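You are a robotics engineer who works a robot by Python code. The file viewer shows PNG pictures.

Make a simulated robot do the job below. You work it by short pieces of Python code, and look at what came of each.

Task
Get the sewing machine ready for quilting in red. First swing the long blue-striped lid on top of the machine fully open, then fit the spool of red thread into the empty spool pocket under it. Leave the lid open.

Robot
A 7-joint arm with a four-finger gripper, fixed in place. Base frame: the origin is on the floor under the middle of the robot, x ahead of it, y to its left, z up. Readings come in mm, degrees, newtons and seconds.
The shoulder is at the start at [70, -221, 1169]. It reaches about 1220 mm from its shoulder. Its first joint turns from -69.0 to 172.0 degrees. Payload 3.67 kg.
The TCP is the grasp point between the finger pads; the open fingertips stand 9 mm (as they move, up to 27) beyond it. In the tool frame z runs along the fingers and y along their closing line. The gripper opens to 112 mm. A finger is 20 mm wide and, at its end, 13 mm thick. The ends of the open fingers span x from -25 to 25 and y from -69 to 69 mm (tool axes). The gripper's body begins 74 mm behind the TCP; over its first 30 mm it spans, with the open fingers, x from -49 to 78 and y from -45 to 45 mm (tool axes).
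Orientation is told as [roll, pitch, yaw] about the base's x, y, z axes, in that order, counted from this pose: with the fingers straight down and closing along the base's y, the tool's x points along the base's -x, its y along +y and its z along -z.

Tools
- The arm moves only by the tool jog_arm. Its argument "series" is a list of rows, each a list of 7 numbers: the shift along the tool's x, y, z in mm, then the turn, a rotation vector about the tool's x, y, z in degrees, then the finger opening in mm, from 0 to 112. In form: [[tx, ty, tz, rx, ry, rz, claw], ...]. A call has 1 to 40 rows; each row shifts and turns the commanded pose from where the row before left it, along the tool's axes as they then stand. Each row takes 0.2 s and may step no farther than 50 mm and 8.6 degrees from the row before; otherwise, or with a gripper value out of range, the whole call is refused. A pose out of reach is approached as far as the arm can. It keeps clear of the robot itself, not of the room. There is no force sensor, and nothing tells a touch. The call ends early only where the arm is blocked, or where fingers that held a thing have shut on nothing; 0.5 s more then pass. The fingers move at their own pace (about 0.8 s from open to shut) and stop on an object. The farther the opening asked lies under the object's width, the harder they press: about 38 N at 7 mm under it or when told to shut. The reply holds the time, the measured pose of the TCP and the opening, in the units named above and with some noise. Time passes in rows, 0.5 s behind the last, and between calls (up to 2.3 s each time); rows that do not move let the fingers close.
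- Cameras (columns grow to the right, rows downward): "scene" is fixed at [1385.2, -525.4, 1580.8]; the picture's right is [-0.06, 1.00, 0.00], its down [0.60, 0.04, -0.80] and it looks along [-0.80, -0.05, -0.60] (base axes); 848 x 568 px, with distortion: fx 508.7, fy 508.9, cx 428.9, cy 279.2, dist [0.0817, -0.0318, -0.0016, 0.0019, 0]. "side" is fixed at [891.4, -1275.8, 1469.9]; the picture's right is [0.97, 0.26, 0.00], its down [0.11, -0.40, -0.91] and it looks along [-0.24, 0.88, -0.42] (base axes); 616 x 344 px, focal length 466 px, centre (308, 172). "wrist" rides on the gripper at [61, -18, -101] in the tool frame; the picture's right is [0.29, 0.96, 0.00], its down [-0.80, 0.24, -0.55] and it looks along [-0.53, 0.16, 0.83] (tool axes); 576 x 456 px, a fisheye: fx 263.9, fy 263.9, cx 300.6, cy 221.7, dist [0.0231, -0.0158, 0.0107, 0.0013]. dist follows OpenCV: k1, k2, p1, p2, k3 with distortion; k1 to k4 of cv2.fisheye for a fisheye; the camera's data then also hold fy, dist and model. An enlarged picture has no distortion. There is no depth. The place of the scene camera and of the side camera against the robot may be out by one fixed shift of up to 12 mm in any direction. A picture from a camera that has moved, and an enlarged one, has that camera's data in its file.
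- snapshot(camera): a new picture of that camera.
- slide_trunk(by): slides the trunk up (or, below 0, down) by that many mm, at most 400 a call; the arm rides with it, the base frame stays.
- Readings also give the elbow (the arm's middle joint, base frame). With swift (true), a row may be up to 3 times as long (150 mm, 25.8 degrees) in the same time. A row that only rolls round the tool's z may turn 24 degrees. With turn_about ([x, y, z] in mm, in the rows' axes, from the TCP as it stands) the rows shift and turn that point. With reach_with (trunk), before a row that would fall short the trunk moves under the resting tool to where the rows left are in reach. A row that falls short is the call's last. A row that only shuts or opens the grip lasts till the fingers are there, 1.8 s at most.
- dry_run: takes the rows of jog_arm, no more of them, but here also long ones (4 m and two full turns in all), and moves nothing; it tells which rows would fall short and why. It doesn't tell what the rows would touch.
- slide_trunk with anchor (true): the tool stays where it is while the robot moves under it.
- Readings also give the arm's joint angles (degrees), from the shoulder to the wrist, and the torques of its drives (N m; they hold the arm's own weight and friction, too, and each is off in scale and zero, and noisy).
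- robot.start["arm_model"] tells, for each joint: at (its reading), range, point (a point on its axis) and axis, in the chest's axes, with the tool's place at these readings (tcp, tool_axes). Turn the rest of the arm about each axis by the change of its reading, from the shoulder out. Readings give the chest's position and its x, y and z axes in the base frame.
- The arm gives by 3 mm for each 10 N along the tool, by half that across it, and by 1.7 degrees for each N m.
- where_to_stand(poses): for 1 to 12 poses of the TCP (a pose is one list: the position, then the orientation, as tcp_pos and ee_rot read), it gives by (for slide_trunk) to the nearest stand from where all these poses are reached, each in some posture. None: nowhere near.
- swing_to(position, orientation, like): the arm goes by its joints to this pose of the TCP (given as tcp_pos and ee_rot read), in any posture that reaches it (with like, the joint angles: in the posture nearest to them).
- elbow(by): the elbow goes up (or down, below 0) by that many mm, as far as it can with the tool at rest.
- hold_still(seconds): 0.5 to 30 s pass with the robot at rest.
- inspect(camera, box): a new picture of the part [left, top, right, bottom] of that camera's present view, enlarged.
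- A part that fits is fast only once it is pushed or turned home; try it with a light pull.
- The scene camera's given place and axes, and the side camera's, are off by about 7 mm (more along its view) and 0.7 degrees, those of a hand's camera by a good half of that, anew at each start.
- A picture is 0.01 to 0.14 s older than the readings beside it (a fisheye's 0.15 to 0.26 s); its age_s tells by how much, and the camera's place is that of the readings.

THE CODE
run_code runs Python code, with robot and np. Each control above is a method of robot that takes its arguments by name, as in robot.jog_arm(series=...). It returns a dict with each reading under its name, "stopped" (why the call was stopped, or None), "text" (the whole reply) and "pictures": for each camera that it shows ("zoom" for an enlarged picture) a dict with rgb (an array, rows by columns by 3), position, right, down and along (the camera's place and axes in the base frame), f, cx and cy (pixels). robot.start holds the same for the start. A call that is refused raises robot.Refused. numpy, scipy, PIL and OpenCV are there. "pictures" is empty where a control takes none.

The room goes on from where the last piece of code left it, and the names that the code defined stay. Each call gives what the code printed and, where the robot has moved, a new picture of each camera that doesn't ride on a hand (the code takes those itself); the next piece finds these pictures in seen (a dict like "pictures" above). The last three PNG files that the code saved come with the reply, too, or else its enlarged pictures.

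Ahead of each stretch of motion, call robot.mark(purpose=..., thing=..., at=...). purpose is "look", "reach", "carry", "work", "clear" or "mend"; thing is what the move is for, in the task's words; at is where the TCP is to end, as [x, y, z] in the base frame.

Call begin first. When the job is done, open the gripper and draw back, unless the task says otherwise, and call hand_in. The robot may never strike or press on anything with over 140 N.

Request:
begin()

```text
The code runs in /workdir/runs/start0.
t: 0.0
tcp_pos: [568.8, -284.4, 1395.5]
ee_rot: [0.1, 0.0, -0.1]
finger_gap: 111.7
joint angles: [158.6, 49.2, 53.9, 104.1, 133.6, 101.3, -134.8]
joint torques: [25.06, -19.97, 14.96, -10.08, 0.02, 0.04, -0.03]
elbow: [223.1, -594.7, 1499.2]
trunk travel left (down, up): [-617.0, 223.0]
chest position: [-0.4, -0.9, 1168.5]
chest axes: [[1.0, -0.0002, -0.0001], [0.0002, 1.0, 0.0005], [0.0001, -0.0005, 1.0]]
at 0 s; pictures: scene, side
```

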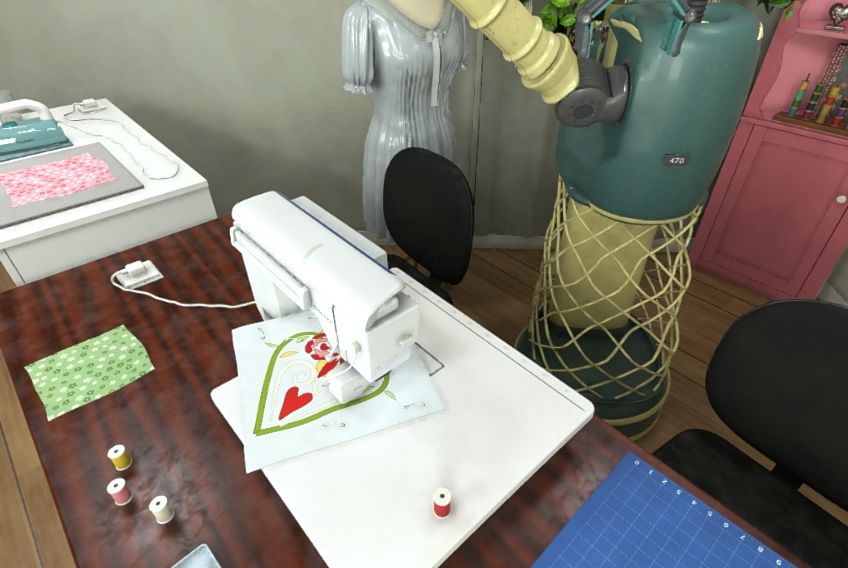

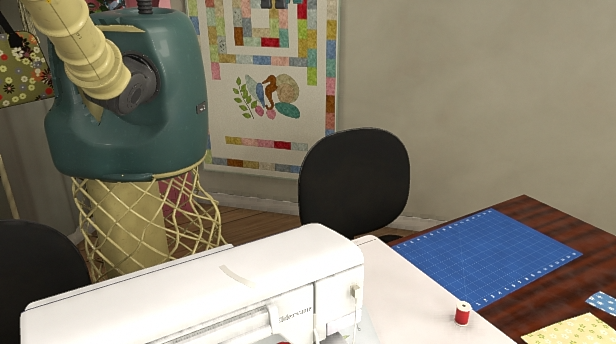

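```python
print(robot.start.keys())
print(robot.start['arm_model'])
print(robot.start['text'])
from PIL import Image
def save(p,name,s=1):
    im=Image.fromarray(p['rgb'])
    if s!=1: im=im.resize((int(im.width*s),int(im.height*s)),Image.LANCZOS)
    im.save(name)
r=robot.snapshot(camera='wrist')
print(r.keys())
w0=r['pictures']['wrist']
print({k:v for k,v in w0.items() if k!='rgb'})
save(w0,'w0.png',2)
r=robot.inspect(camera='scene',box=[210,170,450,410]); z1=r['pictures']['zoom']; save(z1,'z1.png')
print({k:v for k,v in z1.items() if k!='rgb'}, z1['rgb'].shape)
r=robot.inspect(camera='side',box=[0,200,380,344]); z2=r['pictures']['zoom']; save(z2,'z2.png')
print({k:v for k,v in z2.items() if k!='rgb'}, z2['rgb'].shape)
```

```text
dict_keys(['stopped', 'text', 't', 'tcp_pos', 'ee_rot', 'finger_gap', 'joint angles', 'joint torques', 'elbow', 'trunk travel left (down, up)', 'chest position', 'chest axes', 'pictures', 'arm_model'])
{'at': [158.6, 49.23, 53.89, 104.1, 133.58, 101.29, -134.76], 'range': [[-66.0, 170.0], [-23.0, 147.0], [-147.0, 147.0], [2.0, 144.0], [-164.0, 164.0], [-115.0, 115.0], [-172.0, 172.0]], 'point': [[69.9, -135.6, 0.2], [69.9, -220.9, 0.2], [107.0, -339.0, 95.1], [221.9, -595.3, 329.5], [343.3, -510.5, 384.3], [568.8, -283.2, 448.1], [568.8, -283.3, 393.1]], 'axis': [[0.0, -1.0, 0.0005], [0.9311, -0.0002, -0.3648], [0.2382, -0.7571, 0.6084], [-0.5894, 0.3852, 0.7101], [0.6907, 0.6962, 0.1955], [-0.7099, 0.7043, -0.0005], [0.0001, -0.0005, -1.0]], 'slides': [False, False, False, False, False, False, False], 'tcp': [568.8, -283.3, 226.6], 'tool_axes': [[-1.0, 0.0002, -0.0001], [0.0002, 1.0, -0.0005], [0.0001, -0.0005, -1.0]]}
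t: 0.0
tcp_pos: [568.8, -284.4, 1395.5]
ee_rot: [0.1, 0.0, -0.1]
finger_gap: 111.7
joint angles: [158.6, 49.2, 53.9, 104.1, 133.6, 101.3, -134.8]
joint torques: [25.06, -19.97, 14.96, -10.08, 0.02, 0.04, -0.03]
elbow: [223.1, -594.7, 1499.2]
trunk travel left (down, up): [-617.0, 223.0]
chest position: [-0.4, -0.9, 1168.5]
chest axes: [[1.0, -0.0002, -0.0001], [0.0002, 1.0, 0.0005], [0.0001, -0.0005, 1.0]]
dict_keys(['stopped', 'text', 'taken', 'pictures'])
{'position': array([ 508.4, -302.3, 1496.7]), 'right': array([-0.2878,  0.9577,  0.0012]), 'down': array([0.7972, 0.2389, 0.5544]), 'along': array([ 0.5307,  0.1605, -0.8322]), 'f': 263.9, 'cx': 300.6, 'cy': 221.7, 'fy': 263.9, 'dist': array([ 0.0231, -0.0158,  0.0107,  0.0013]), 'model': 'fisheye', 'age_s': 0.194}
{'position': array([1385.2, -525.4, 1580.8]), 'right': array([-0.0581,  0.9983,  0.    ]), 'down': array([ 0.6008,  0.035 , -0.7986]), 'along': array([-0.7973, -0.0464, -0.6018]), 'f': 1218.0, 'cx': 657.8, 'cy': 259.8, 'age_s': 0.05} (572, 848, 3)
{'position': array([  891.4, -1275.8,  1469.9]), 'right': array([0.9659, 0.2591, 0.    ]), 'down': array([ 0.108 , -0.4027, -0.9089]), 'along': array([-0.2355,  0.8779, -0.4169]), 'f': 754.8, 'cx': 499.3, 'cy': 65.2, 'age_s': 0.029} (344, 616, 3)
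at 0 s; pictures: w0.png, z1.png, z2.png
```

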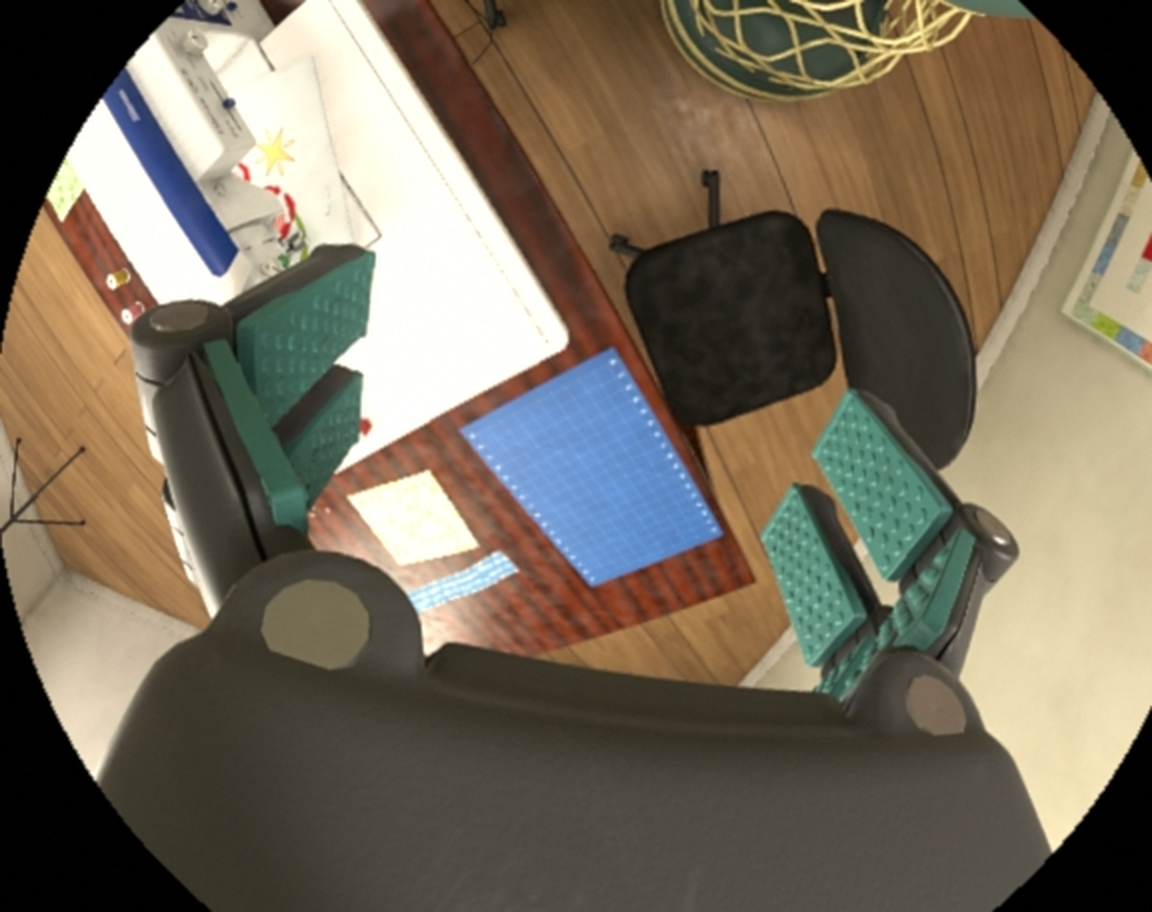

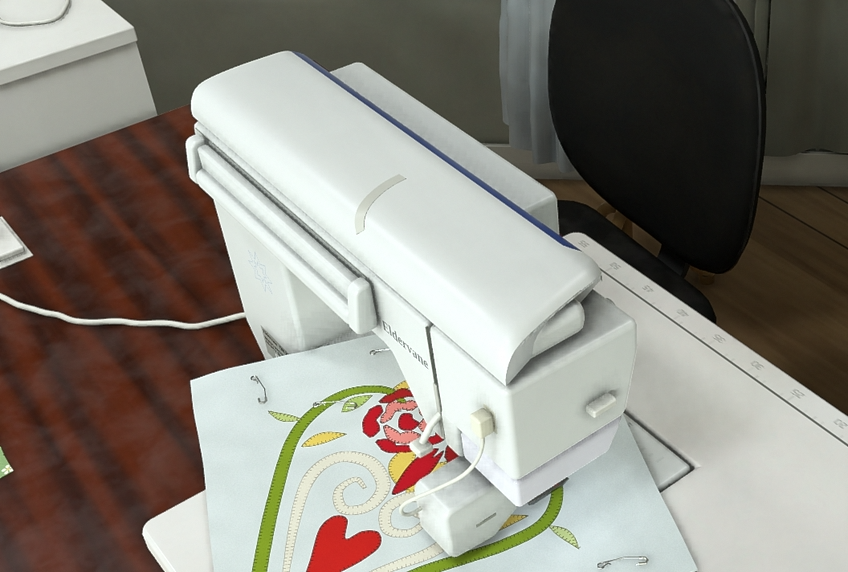

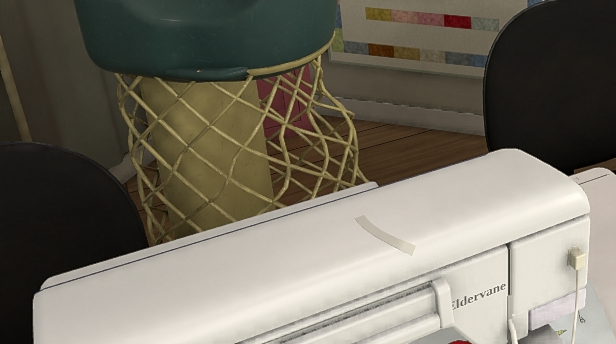

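```python
import cv2
from scipy.spatial.transform import Rotation as Rot
def ray(p,u,v):
    f=p['f']; fy=p.get('fy',f)
    K=np.array([[f,0,p['cx']],[0,fy,p['cy']],[0,0,1.]])
    pt=np.array([[[u,v]]],float)
    if p.get('model')=='fisheye':
        x,y=cv2.fisheye.undistortPoints(pt,K,np.array(p['dist'],float))[0,0]
    elif 'dist' in p and p['dist'] is not None:
        x,y=cv2.undistortPoints(pt,K,np.array(p['dist'],float))[0,0]
    else:
        x,y=(u-p['cx'])/f,(v-p['cy'])/fy
    d=x*np.array(p['right'])+y*np.array(p['down'])+np.array(p['along'])
    return np.array(p['position'],float),d/np.linalg.norm(d)
def proj(p,P):
    P=np.atleast_2d(np.array(P,float))-np.array(p['position'])
    c=np.stack([P@np.array(p['right']),P@np.array(p['down']),P@np.array(p['along'])],1)
    f=p['f']; fy=p.get('fy',f)
    K=np.array([[f,0,p['cx']],[0,fy,p['cy']],[0,0,1.]])
    if p.get('model')=='fisheye':
        r=np.hypot(c[:,0],c[:,1]); th=np.arctan2(r,c[:,2]); k=p['dist']
        td=th*(1+k[0]*th**2+k[1]*th**4+k[2]*th**6+k[3]*th**8)
        return np.stack([p['cx']+f*td*c[:,0]/r,p['cy']+fy*td*c[:,1]/r],1)
    d=np.array(p['dist'],float) if p.get('dist') is not None else np.zeros(5)
    return cv2.projectPoints(c,np.zeros(3),np.zeros(3),K,d)[0][:,0]
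def tri(*obs):
    A=np.zeros((3,3));b=np.zeros(3);rs=[]
    for p,u,v in obs:
        o,d=ray(p,u,v);M=np.eye(3)-np.outer(d,d);A+=M;b+=M@o;rs.append((o,M))
    X=np.linalg.solve(A,b)
    return X.round(1),[round(float(np.linalg.norm(M@(X-o))),1) for o,M in rs]
def onz(p,u,v,z):
    o,d=ray(p,u,v);return (o+d*(z-o[2])/d[2]).round(1)
def zoom(cam,box,name):
    z=robot.inspect(camera=cam,box=box)['pictures']['zoom'];save(z,name);return z
za=zoom('scene',[330,255,450,345],'za.png')
zb=zoom('side',[280,210,400,290],'zb.png')
zc=zoom('wrist',[30,0,190,150],'zc.png')
print({k:v for k,v in zc.items() if k!='rgb'}, zc['rgb'].shape)
```

```text
{'position': array([ 508.4, -302.3, 1496.7]), 'right': array([-0.2878,  0.9577,  0.0012]), 'down': array([0.7972, 0.2389, 0.5544]), 'along': array([ 0.5307,  0.1605, -0.8322]), 'f': 311.5, 'cx': 667.7, 'cy': 667.7, 'age_s': 0.194} (576, 576, 3)
at 0 s; pictures: za.png, zb.png, zc.png
```

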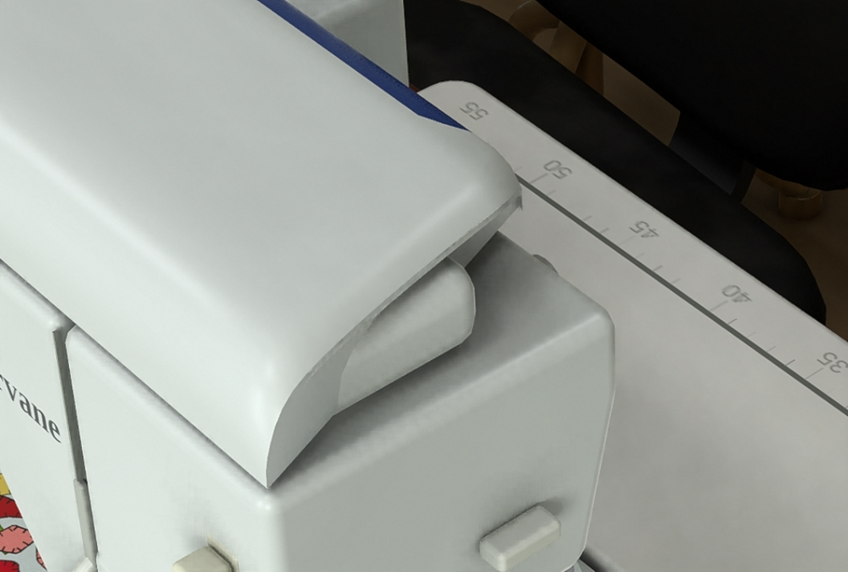

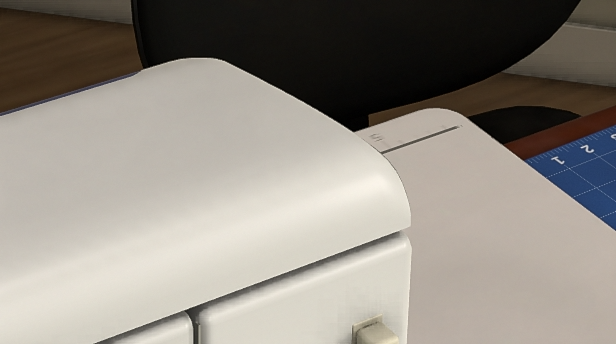

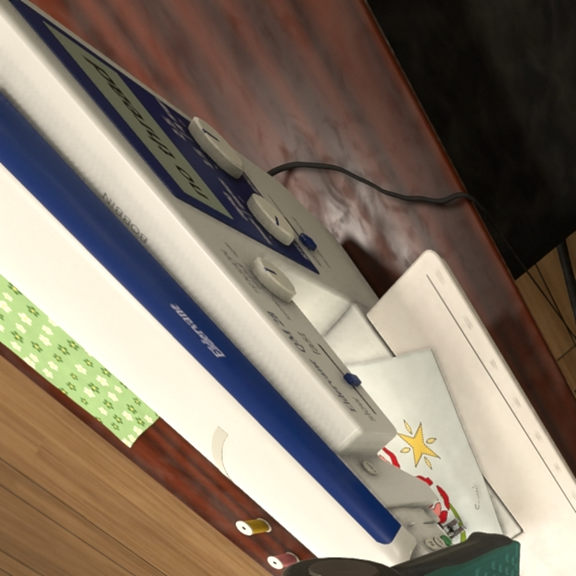

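```python
sc=robot.start['pictures']['scene']; sd=robot.start['pictures']['side']
print('A',tri((za,269,487),(zb,410,227)))
print('B',tri((za,418,115),(zb,141,70)),tri((za,418,115),(zc,383,543)))
print('tape front',tri((z1,403,177),(z2,360,217)),tri((z1,403,177),(zc,221,428)))
print('tape back',tri((z1,359,233),(z2,413,254)))
print('seam',tri((za,66,335),(zb,195,316)))
zs=zoom('scene',[412,478,472,528],'zs.png')
zs2=zoom('side',[433,293,493,333],'zs2.png')
zd=zoom('scene',[220,180,340,270],'zd.png')
```

```text
A (array([ 813.8, -659.9, 1035.3]), [6.8, 6.8])
B (array([ 704.4, -634. , 1069.7]), [5.9, 5.9]) (array([ 699.5, -630.9, 1071.8]), [1.9, 1.9])
tape front (array([ 622.1, -766.3, 1068. ]), [6.1, 6.1]) (array([ 618.9, -765.9, 1075. ]), [2.5, 2.5])
tape back (array([ 680. , -787.8, 1055.8]), [6.5, 6.5])
seam (array([ 749.2, -723.6, 1028.2]), [5.2, 5.2])
at 0 s; pictures: zs.png, zs2.png, zd.png
```

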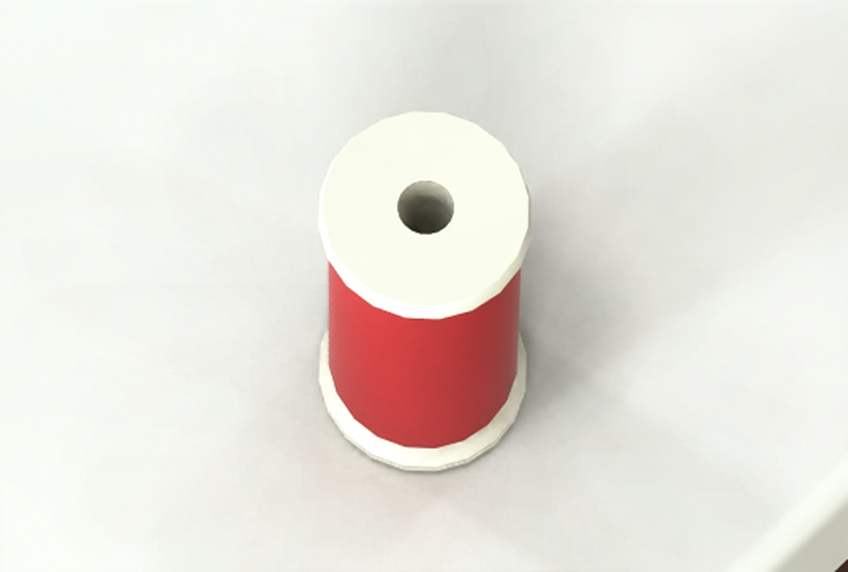

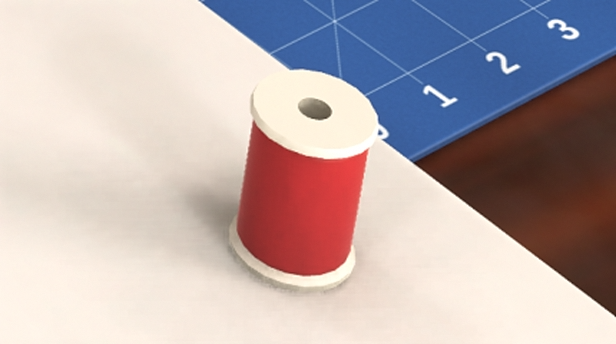

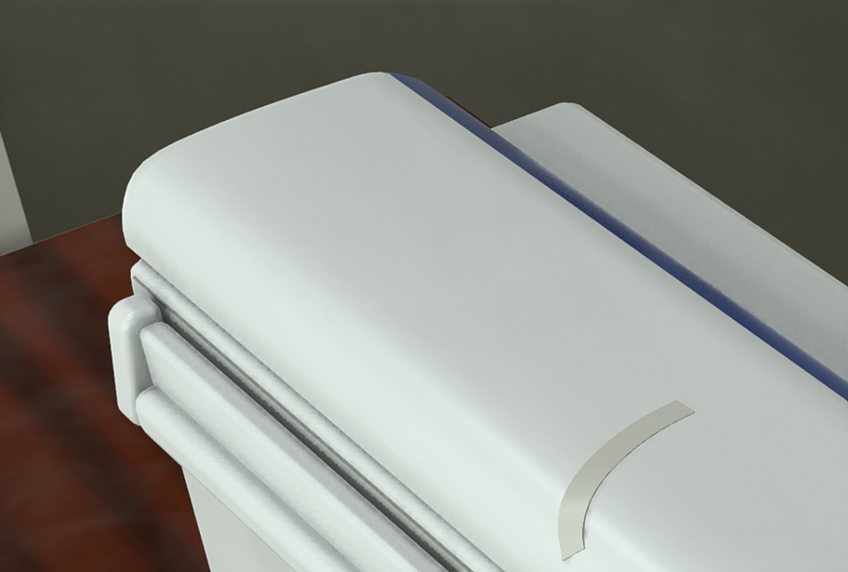

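```python
print('spool top',tri((zs,426,207),(zs2,315,108)))
ze=zoom('side',[0,270,120,344],'ze.png')
zf=zoom('wrist',[80,90,150,160],'zf.png')
zg=zoom('wrist',[45,10,125,90],'zg.png')
for z in (1035,1030):
    print(onz(za,269,487,z),onz(zd,127,248,z))
print(onz(za,418,115,1071),onz(zd,390,73,1071))
```

```text
spool top (array([ 988.4, -533.8,  884.3]), [8.2, 8.2])
[ 804.2 -658.5 1035. ] [ 476.8 -989.1 1035. ]
[ 798.9 -659.7 1030. ] [ 468.5 -993.3 1030. ]
[ 696.6 -632.8 1071. ] [ 417.4 -911.9 1071. ]
at 0 s; pictures: ze.png, zf.png, zg.png
```

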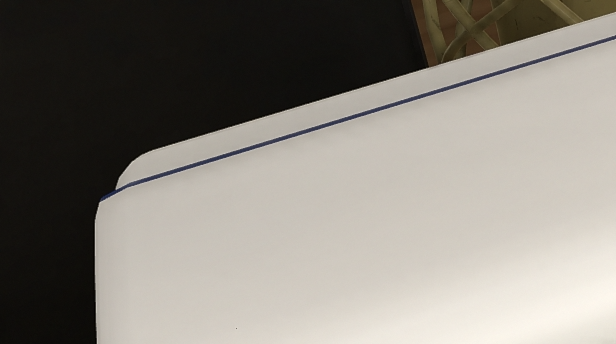

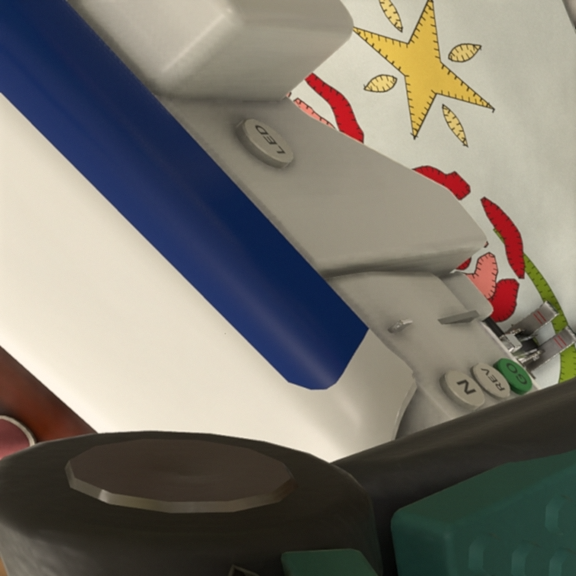

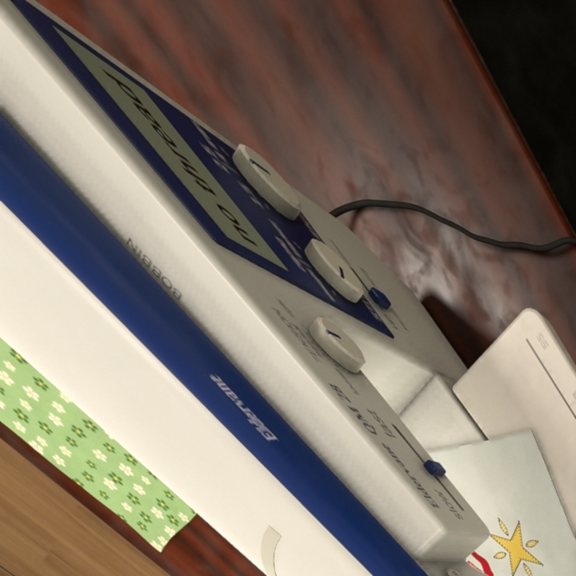

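```python
U=np.array([1,1,0])/2**.5; N=np.array([-1,1,0])/2**.5; Z=np.array([0,0,1.])
O=np.array([804.2,-658.5,0])
M=np.stack([U,N,Z],1)
def tom(P): return ((np.array(P)-O)@M).round(1)
def frm(q): return O+M@np.array(q,float)
def tm(*o):
    X,r=tri(*o); return tom(X),r
def onm(p,u,v,ax,val):
    o,d=ray(p,u,v); o=(o-O)@M; d=d@M
    return (o+d*(val-o[ax])/d[ax]).round(1)
print('tip',tm((za,522,205),(zf,415,380)))
print('blue rear end',tm((za,418,115),(zf,290,382)))
print('tape',tm((zd,677,401),(zg,271,526)),tm((zd,695,412),(zg,282,531)))
print('ext table corner', tm((za,455,81),(zg,528,308)))
for nm,uv in dict(headFR=(610,315),headRR=(272,500),headF2=(500,235),blk=(470,335),blk2=(338,412)).items():
    print(nm,onm(za,*uv,2,1032))
print('led',onm(zf,267,142,1,118),'blue low',[onm(zf,367,328,1,t) for t in (115,120,125)])
am=robot.start['arm_model']
q0=np.array(am['at']); PT=np.array(am['point']); AX=np.array(am['axis']); RNG=np.array(am['range'])
def fk(q,chest=np.array([-0.4,-0.9,1168.5]),full=False):
    R=np.eye(3);t=np.zeros(3);pts=[]
    for i in range(7):
        Ri=Rot.from_rotvec(AX[i]/np.linalg.norm(AX[i])*np.radians(q[i]-q0[i])).as_matrix()
        pts.append(R@PT[i]+t+chest)
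        t=t+R@(PT[i]-Ri@PT[i]);R=R@Ri
    p=R@np.array(am['tcp'])+t+chest; Rt=R@np.array(am['tool_axes']).T
    return (p,Rt,np.array(pts)) if full else (p,Rt)
print(fk(q0,full=True))
zh=zoom('scene',[560,0,720,110],'zh.png')
zi=zoom('scene',[360,275,430,335],'zi.png')
zj=zoom('wrist',[100,110,140,150],'zj.png')
```

```text
tip (array([ -38.9,  112.6, 1042.8]), [0.8, 0.8])
blue rear end (array([ -56.2,   92.1, 1073.6]), [0.8, 0.8])
tape (array([-209.5,   54.5, 1075.4]), [1.3, 1.3]) (array([-204.4,   56.9, 1073.2]), [1.4, 1.4])
ext table corner (array([-307.2,  294.2,  853.2]), [0.6, 0.6])
headFR [   3.1  108.4 1032. ]
headRR [ 1.600e+00 -5.000e-01  1.032e+03]
headF2 [ -42.6  108.2 1032. ]
blk [ -15.1   75.6 1032. ]
blk2 [ -13.8   31.4 1032. ]
led [-132.2  118.  1016.9] blue low [array([ -61.7,  115. , 1046.5]), array([ -60.2,  120. , 1053. ]), array([ -58.6,  125. , 1059.6])]
(array([ 568.4, -284.2, 1395.1]), array([[-1.e+00,  2.e-04,  1.e-04],
       [ 2.e-04,  1.e+00, -5.e-04],
       [-1.e-04, -5.e-04, -1.e+00]]), array([[  69.5, -136.5, 1168.7],
       [  69.5, -221.8, 1168.7],
       [ 106.6, -339.9, 1263.6],
       [ 221.5, -596.2, 1498. ],
       [ 342.9, -511.4, 1552.8],
       [ 568.4, -284.1, 1616.6],
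       [ 568.4, -284.2, 1561.6]]))
at 0 s; pictures: zh.png, zi.png, zj.png
```

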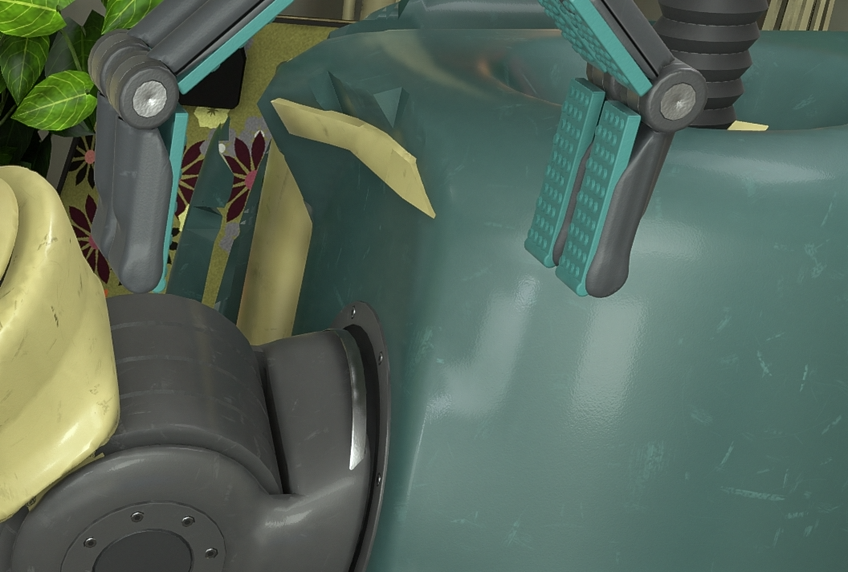

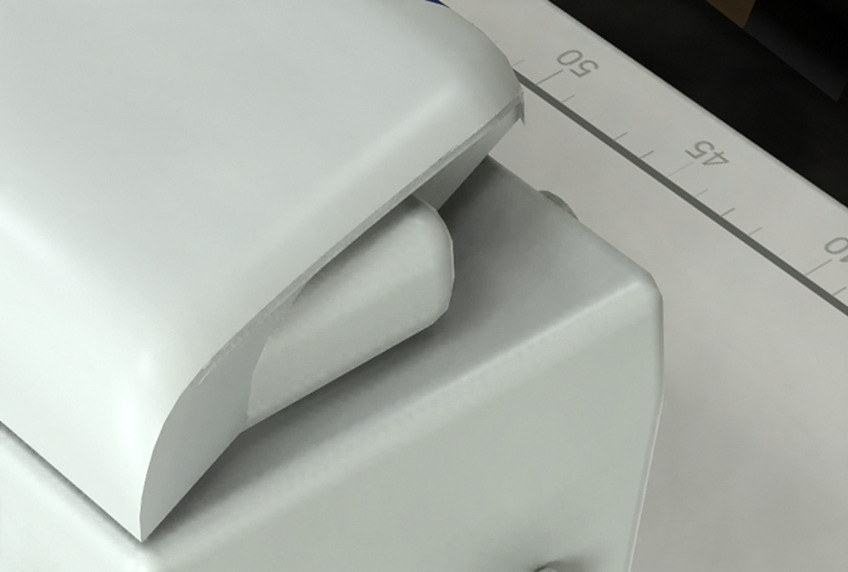

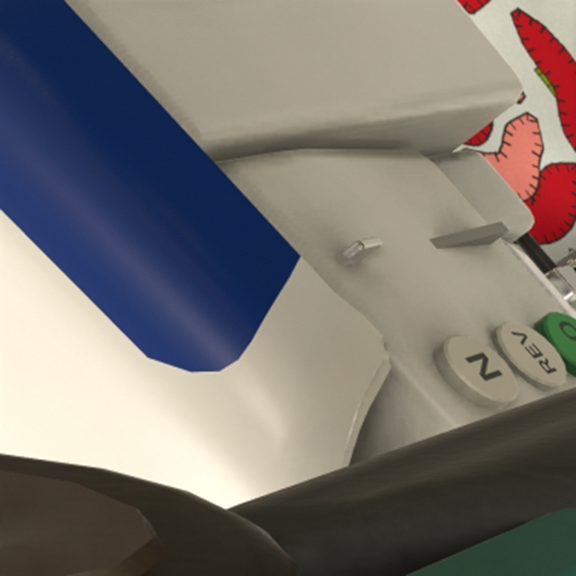

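```python
R0=np.array([[-1,0,0],[0,1,0],[0,0,-1.]])
def rpy2R(r): return Rot.from_euler('xyz',r,degrees=True).as_matrix()@R0
def R2rpy(R): return Rot.from_matrix(R@R0.T).as_euler('xyz',degrees=True)
def mkR(z,x):
    z=np.array(z,float);z/=np.linalg.norm(z);x=np.array(x,float);x=x-z*(x@z);x/=np.linalg.norm(x)
    return np.stack([x,np.cross(z,x),z],1)
from scipy.optimize import least_squares
def ik(p,R,qi,chest=np.array([-0.4,-0.9,1168.5]),w=0.02):
    def f(q):
        pp,RR=fk(q,chest)
        return np.r_[pp-p,5*np.degrees(Rot.from_matrix(RR@R.T).as_rotvec()),w*(q-qi)]
    s=least_squares(f,np.clip(qi,RNG[:,0]+1e-3,RNG[:,1]-1e-3),bounds=(RNG[:,0],RNG[:,1]))
    return s.x,np.linalg.norm(s.fun[:6])
def rows_from(poses,p,R):
    rows=[]
    for pp,RR,g in poses:
        rows.append([*(R.T@(pp-p)),*np.degrees(Rot.from_matrix(R.T@RR).as_rotvec()),float(g)])
        p,R=pp,RR
    return [[float(v) for v in r] for r in rows]
def line(p0,Ra,g0,p1,Rb,g1,step=40,rstep=7.5,ease=True,n=None):
    rv=Rot.from_matrix(Ra.T@Rb).as_rotvec()
    L=max(np.linalg.norm(p1-p0)/step,np.degrees(np.linalg.norm(rv))/rstep)
    if n is None: n=max(1,int(np.ceil(L+(2 if ease and L>1.5 else 0))))
    w=np.ones(n)
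    if ease and n>=4: w[0]=w[-1]=1/3; w[1]=w[-2]=2/3
    a=np.cumsum(w)/w.sum()
    return [(p0+(p1-p0)*s,Ra@Rot.from_rotvec(rv*s).as_matrix(),g0+(g1-g0)*s) for s in a]
cp=np.array(robot.start['tcp_pos']); cR=rpy2R(robot.start['ee_rot']); cg=112
def zdir(pitch): return -N*np.cos(np.radians(pitch))-Z*np.sin(np.radians(pitch))
for nm,x in dict(mu=-U,pu=U,up=Z,dn=-Z).items():
    R=mkR(zdir(10),x); p=frm([-80,230,1060])
    q=q0.copy()
    path=line(cp,cR,112,p,R,0)
    for pp,RR,g in path: q,e=ik(pp,RR,q)
    print(nm,len(path),q.round(0),round(e,1),fk(q,full=True)[2][[3,5]].round(0))
    print(robot.dry_run(series=rows_from(path,cp,cR))['text'])
```

```text
mu 15 [ 169.   78.   -6.  141.    6.   93. -159.] 0.0 [[ 126. -730. 1269.]
 [ 431. -398. 1098.]]
every row is in reach
pu 22 [153.  92.  17. 141.   1.  94.   6.] 0.0 [[  97. -742. 1146.]
 [ 431. -398. 1098.]]
would fall short: row 16, 17 (row 16: joint 4 at its end (1 is at the shoulder); short by 8.0 mm and 3.0 degrees; another posture of the arm reaches the last pose; with reach_with the robot looks for a place from which the rows are in reach)
up 22 [ 139.   -4.  -31.  141.   18.   69. -159.] 0.0 [[ 436. -204. 1539.]
 [ 431. -398. 1098.]]
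would fall short: row 9, 10, 11, 12, 13, 14, 15, 16, 17, 18, 19, 20, 21, 22 (row 9: joint 6, 7 at its end (1 is at the shoulder); short by 18.0 mm and 6.0 degrees; another posture of the arm reaches the last pose; with reach_with the robot looks for a place from which the rows are in reach)
dn 14 [150.  92.  20. 141.   2.  94. -84.] 0.0 [[  97. -742. 1149.]
 [ 431. -398. 1098.]]
every row is in reach
at 0 s; pictures: scene, side
```

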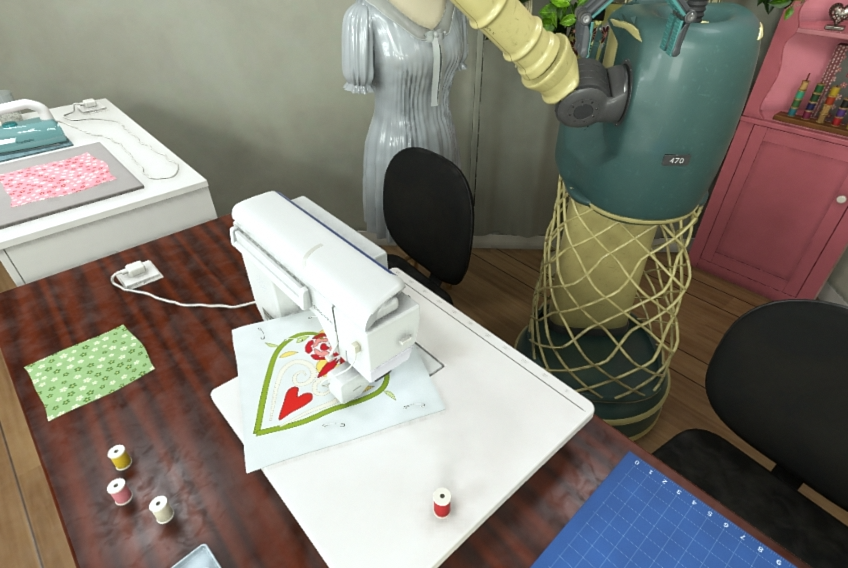

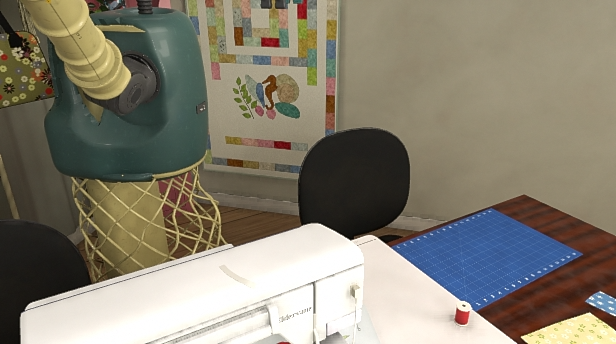

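```python
def show(r):
    print({k:r[k] for k in ('stopped','t','tcp_pos','ee_rot','finger_gap','joint angles','joint torques','elbow','trunk travel left (down, up)') if k in r}, 'm',tom(r['tcp_pos']))
def go(path,**kw):
    global cp,cR,cg,last
    rows=rows_from(path,cp,cR)
    r=robot.jog_arm(series=rows,**kw); last=r
    if r['stopped']: print(r['text'])
    cp,cR,cg=path[-1]
    show(r); print('err',(np.array(r['tcp_pos'])-cp).round(1),np.degrees(Rot.from_matrix(rpy2R(r['ee_rot'])@cR.T).as_rotvec()).round(2))
    return r
def dry(path):
    t=robot.dry_run(series=rows_from(path,cp,cR))['text']; print(len(path),t); return t.startswith('every row')
a=np.radians(12)
R1=mkR([0,-np.cos(a),-np.sin(a)],[-1,0,0]); p1=frm([50,205,1062])
path=line(cp,cR,112,p1,R1,112)
q=q0.copy()
for pp,RR,g in path: q,e=ik(pp,RR,q)
print(q.round(0),e,fk(q,full=True)[2].round(0))
if dry(path):
    robot.mark(purpose='reach',thing='long blue-striped lid',at=[float(v) for v in p1])
    r=go(path)
    w1=robot.snapshot(camera='wrist')['pictures']['wrist']; save(w1,'w1.png',2)
```

```text
[ 132.   30.   21.  111.   73.  107. -121.] 0.00020244499468194605 [[  70. -136. 1169.]
 [  69. -222. 1169.]
 [ 169. -300. 1260.]
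 [ 430. -470. 1452.]
 [ 536. -412. 1350.]
 [ 695. -262. 1108.]
 [ 695. -315. 1097.]]
13 every row is in reach
{'stopped': None, 't': 3.1, 'tcp_pos': [696.5, -479.0, 1061.4], 'ee_rot': [-78.1, 0.2, -0.1], 'finger_gap': 111.7, 'joint angles': [135.2, 21.3, 12.5, 110.6, 79.5, 98.1, -118.3], 'joint torques': [41.29, -7.59, 6.91, -8.29, -0.88, 1.38, 0.03], 'elbow': [440.3, -398.5, 1490.1], 'trunk travel left (down, up)': [-617.0, 223.0]} m [  50.8  203.1 1061.4]
err [ 1.9 -0.8 -0.6] [-0.1  0.2 -0.1]
at 3 s; pictures: scene, side, w1.png
```

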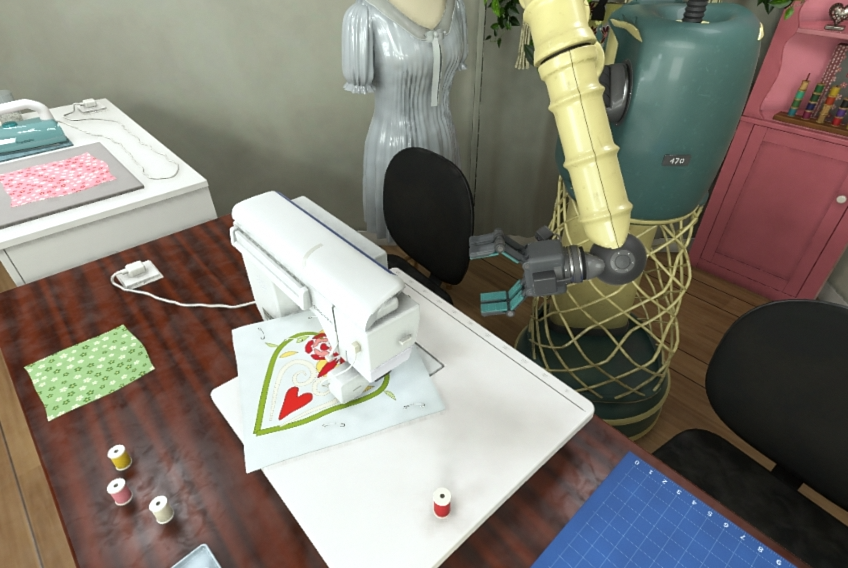

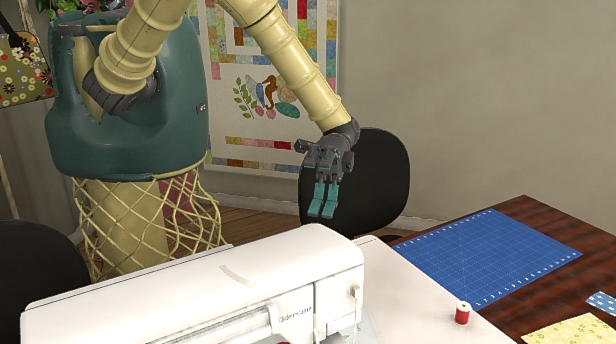

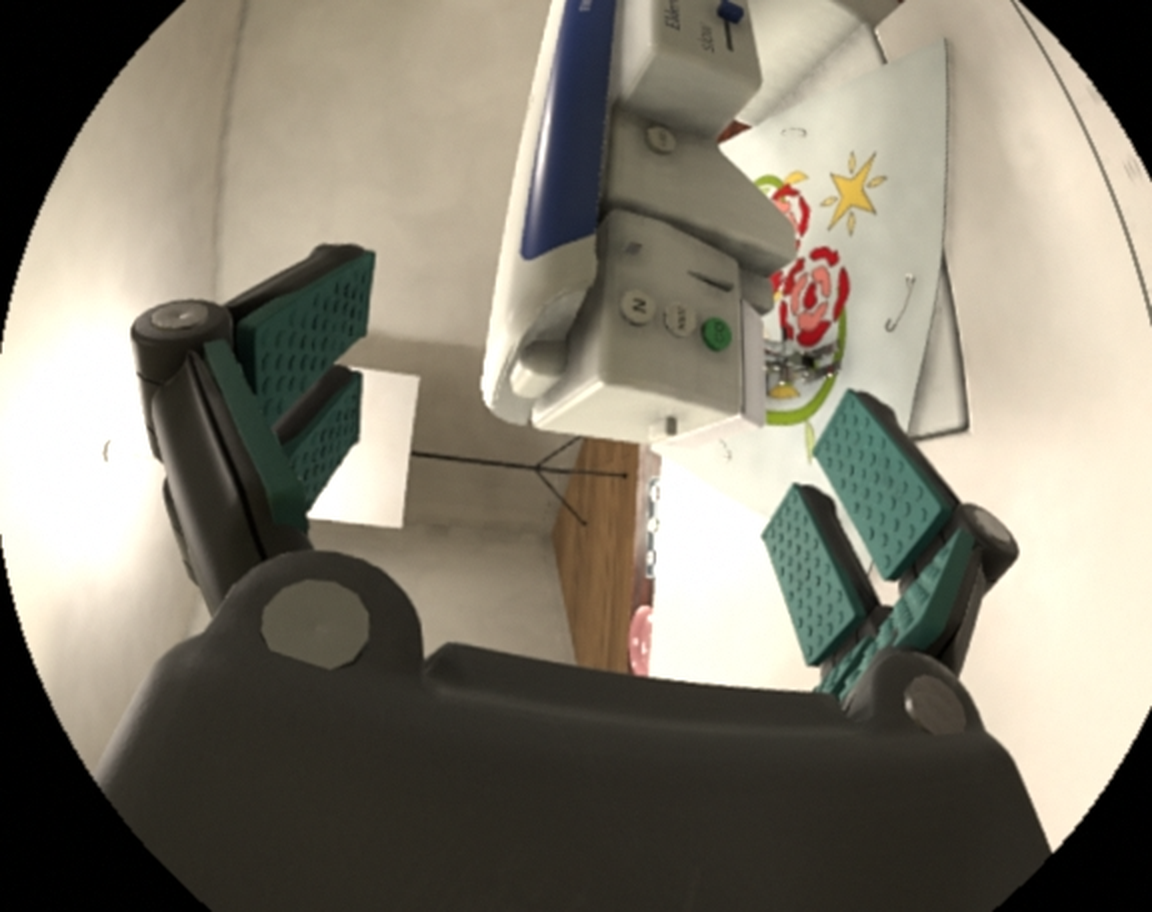

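```python
def rect(p,target,fov_mm,name=None,W=1000,H=750,up=Z,gain=1):
    o=np.array(p['position'],float); d=np.array(target)-o; dist=np.linalg.norm(d); d/=dist
    rt=np.cross(d,up); rt/=np.linalg.norm(rt); dn=np.cross(d,rt)
    f=W*dist/fov_mm
    uu,vv=np.meshgrid(np.arange(W),np.arange(H))
    D=d+((uu-W/2)/f)[...,None]*rt+((vv-H/2)/f)[...,None]*dn
    D=D.reshape(-1,3)
    if p.get('dist') is None:
        zz=D@p['along']; uv=np.stack([p['cx']+p['f']*(D@p['right'])/zz,p['cy']+p.get('fy',p['f'])*(D@p['down'])/zz],1)
    else: uv=proj(p,o+D*100)
    uv=uv.reshape(H,W,2).astype(np.float32)
    im=cv2.remap(p['rgb'],uv[...,0],uv[...,1],cv2.INTER_CUBIC)
    if gain!=1: im=np.clip(im.astype(float)*gain,0,255).astype(np.uint8)
    q=dict(rgb=im,position=o,right=rt,down=dn,along=d,f=f,cx=W/2,cy=H/2)
    if name: save(q,name)
    return q
def wz(target,fov,name,cam='wrist',ref=None,**kw):
    ref=ref or robot.snapshot(camera=cam)['pictures'][cam]
    u,v=proj(ref,target)[0]; h=0.55*fov/np.linalg.norm(np.array(target)-ref['position'])*ref['f']
    Hh,Ww=ref['rgb'].shape[:2]
    box=[int(max(0,u-h)),int(max(0,v-h)),int(min(Ww,u+h)),int(min(Hh,v+h))]
    z=robot.inspect(camera=cam,box=box)['pictures']['zoom']
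    return rect(z,target,fov,name,**kw)
a1=wz(frm([-30,90,1045]),120,'a1.png')
a2=wz(frm([-110,112,1035]),120,'a2.png',gain=1.3)
a3=wz(frm([-130,112,1020]),330,'a3.png')
print(tom(a1['position']))
```

```text
[  74.7  314.8 1100.7]
at 3 s; pictures: a1.png, a2.png, a3.png
```

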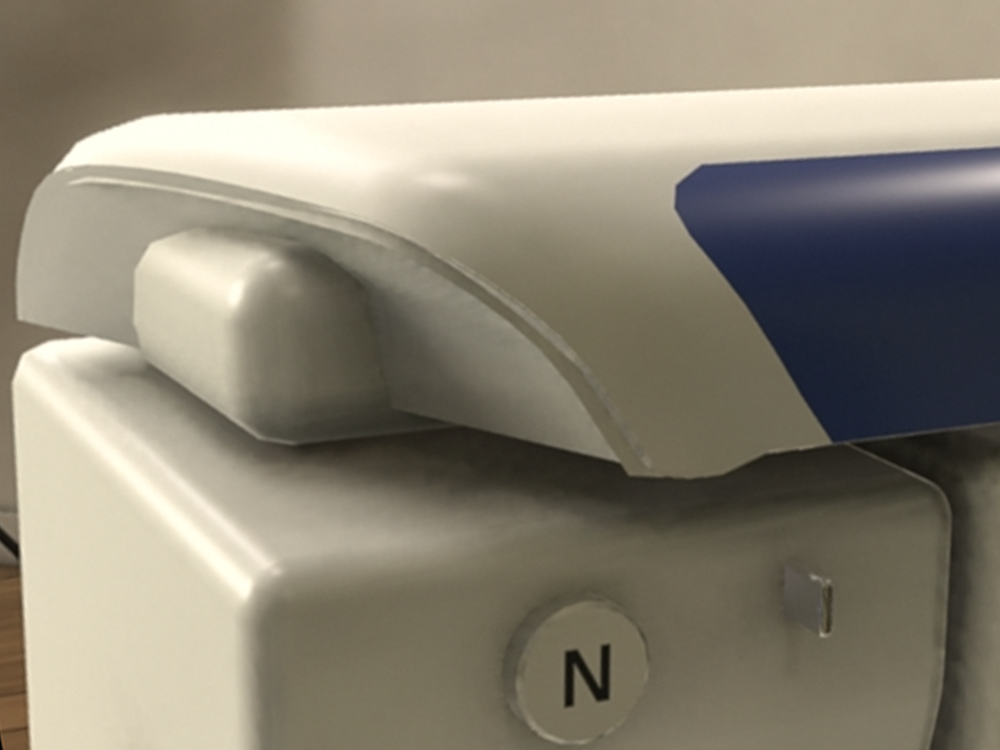

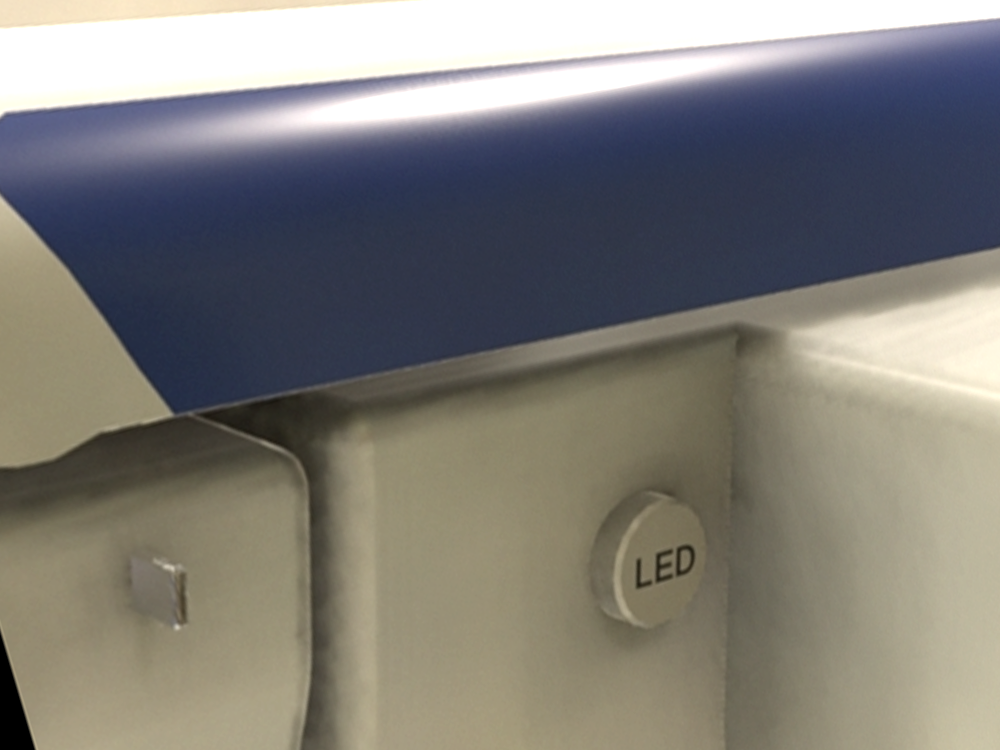

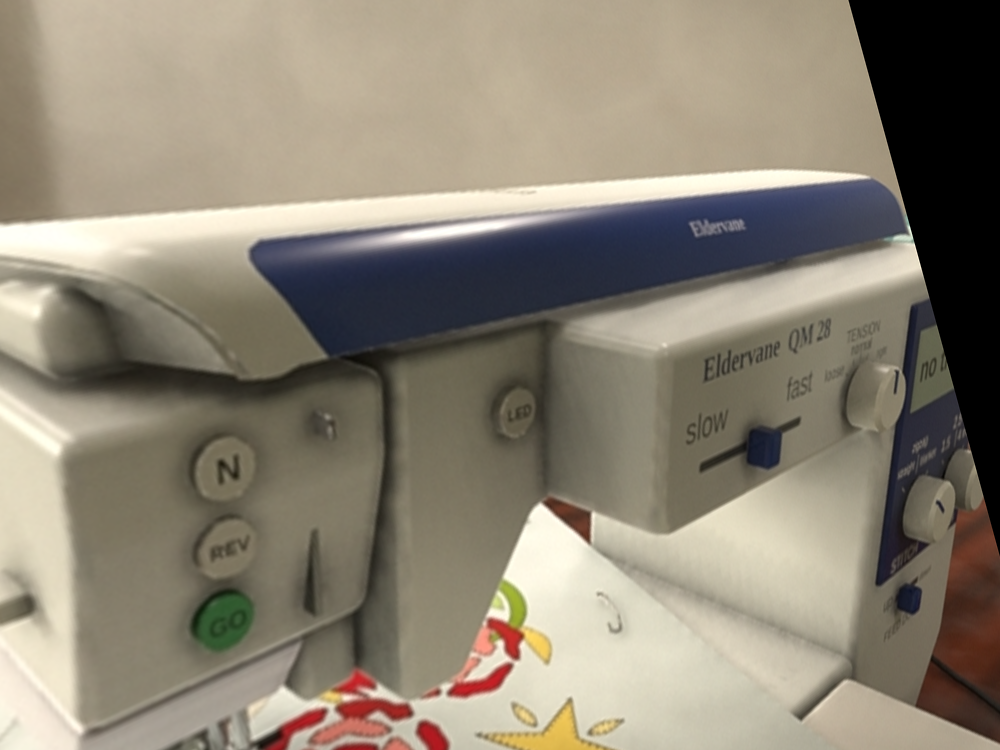

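```python
r1=last
print('P1',tm((a1,18,320),(zi,141,541)))
print('P2',tm((a1,630,475),(zi,524,124)),tm((a1,630,475),(zj,387,347)))
print('P3',tm((a1,833,442),(zj,300,257)))
print('P4',tm((a1,702,165),(zj,148,356)),tm((a1,702,165),(za,418,115)))
print('N',tm((a1,587,676),(zj,484,367)))
print('LED',tm((a2,664,565),(zf,270,140)))
print('headF',tm((a1,268,578),(zi,645,283)))
print('headR',tm((a1,25,362),(zi,143,560)))
print('inner',tm((a2,738,332),(zf,160,95)))
print('lid/block',tm((a1,395,408),(zi,440,212)))
print('hook',tm((a1,826,580),(zj,366,245)))
g1=zoom('scene',[455,215,575,325],'g1.png')
g2=zoom('side',[285,130,375,225],'g2.png')
g3=zoom('wrist',[360,180,520,340],'g3.png')
g4=robot.inspect(camera='wrist',box=[60,110,220,270])['pictures']['zoom']
```

```text
P1 (array([   6.2,   -3.7, 1039.3]), [1.7, 1.7])
P2 (array([ -37.1,  112.7, 1039.1]), [2.1, 2.1]) (array([ -40.8,  106. , 1034.9]), [1.4, 1.4])
P3 (array([ -63.7,  109.5, 1037.9]), [0.9, 0.9])
P4 (array([ -58.8,   86.8, 1068.5]), [0.3, 0.3]) (array([ -56.4,   93.4, 1070.5]), [1.5, 1.5])
N (array([ -32.5,  106.9, 1012.4]), [0.8, 0.8])
LED (array([-136.5,  112.9, 1005.9]), [1.1, 1.1])
headF (array([   3.8,  106.6, 1030.7]), [2.1, 2.1])
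headR (array([   5.2,   -2.8, 1033.2]), [2.3, 2.3])
inner (array([-154.9,  109. , 1033.4]), [0.6, 0.6])
lid/block (array([ -22. ,   82.1, 1042.7]), [3.4, 3.4])
hook (array([ -61.7,  112.4, 1021.7]), [0.7, 0.7])
at 3 s; pictures: g1.png, g2.png, g3.png
```

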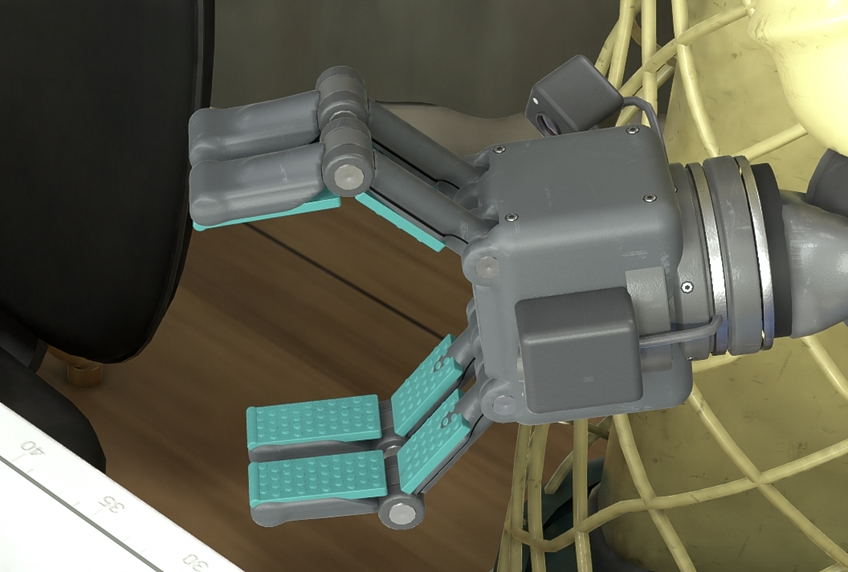

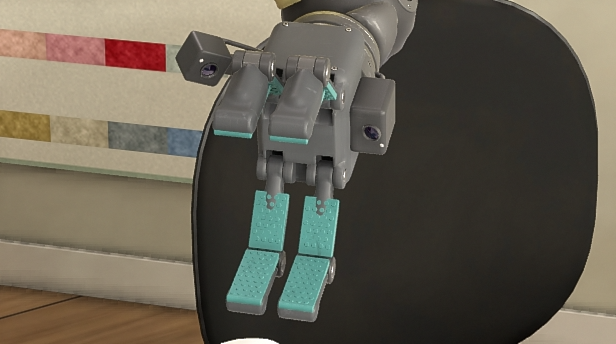

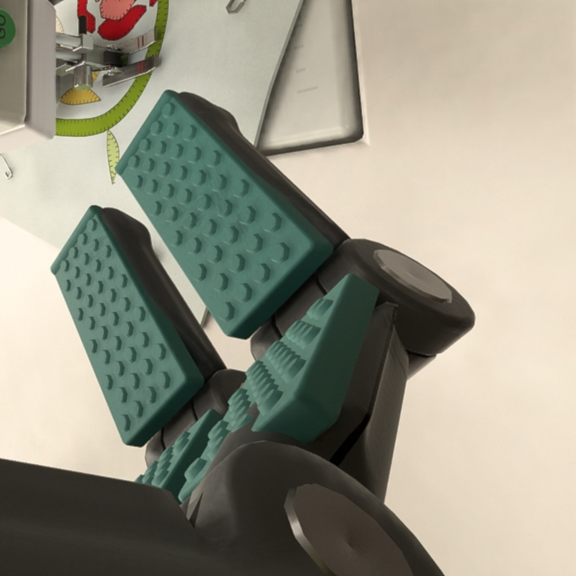

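```python
b1=wz(frm([-10,60,1046]),70,'b1.png',gain=1.2)
b2=wz(frm([-10,55,1046]),110,'b2.png',cam='scene')
b3=wz(frm([-380,112,1046]),140,'b3.png',gain=1.2)
```

```text
at 3 s; pictures: b1.png, b2.png, b3.png
```

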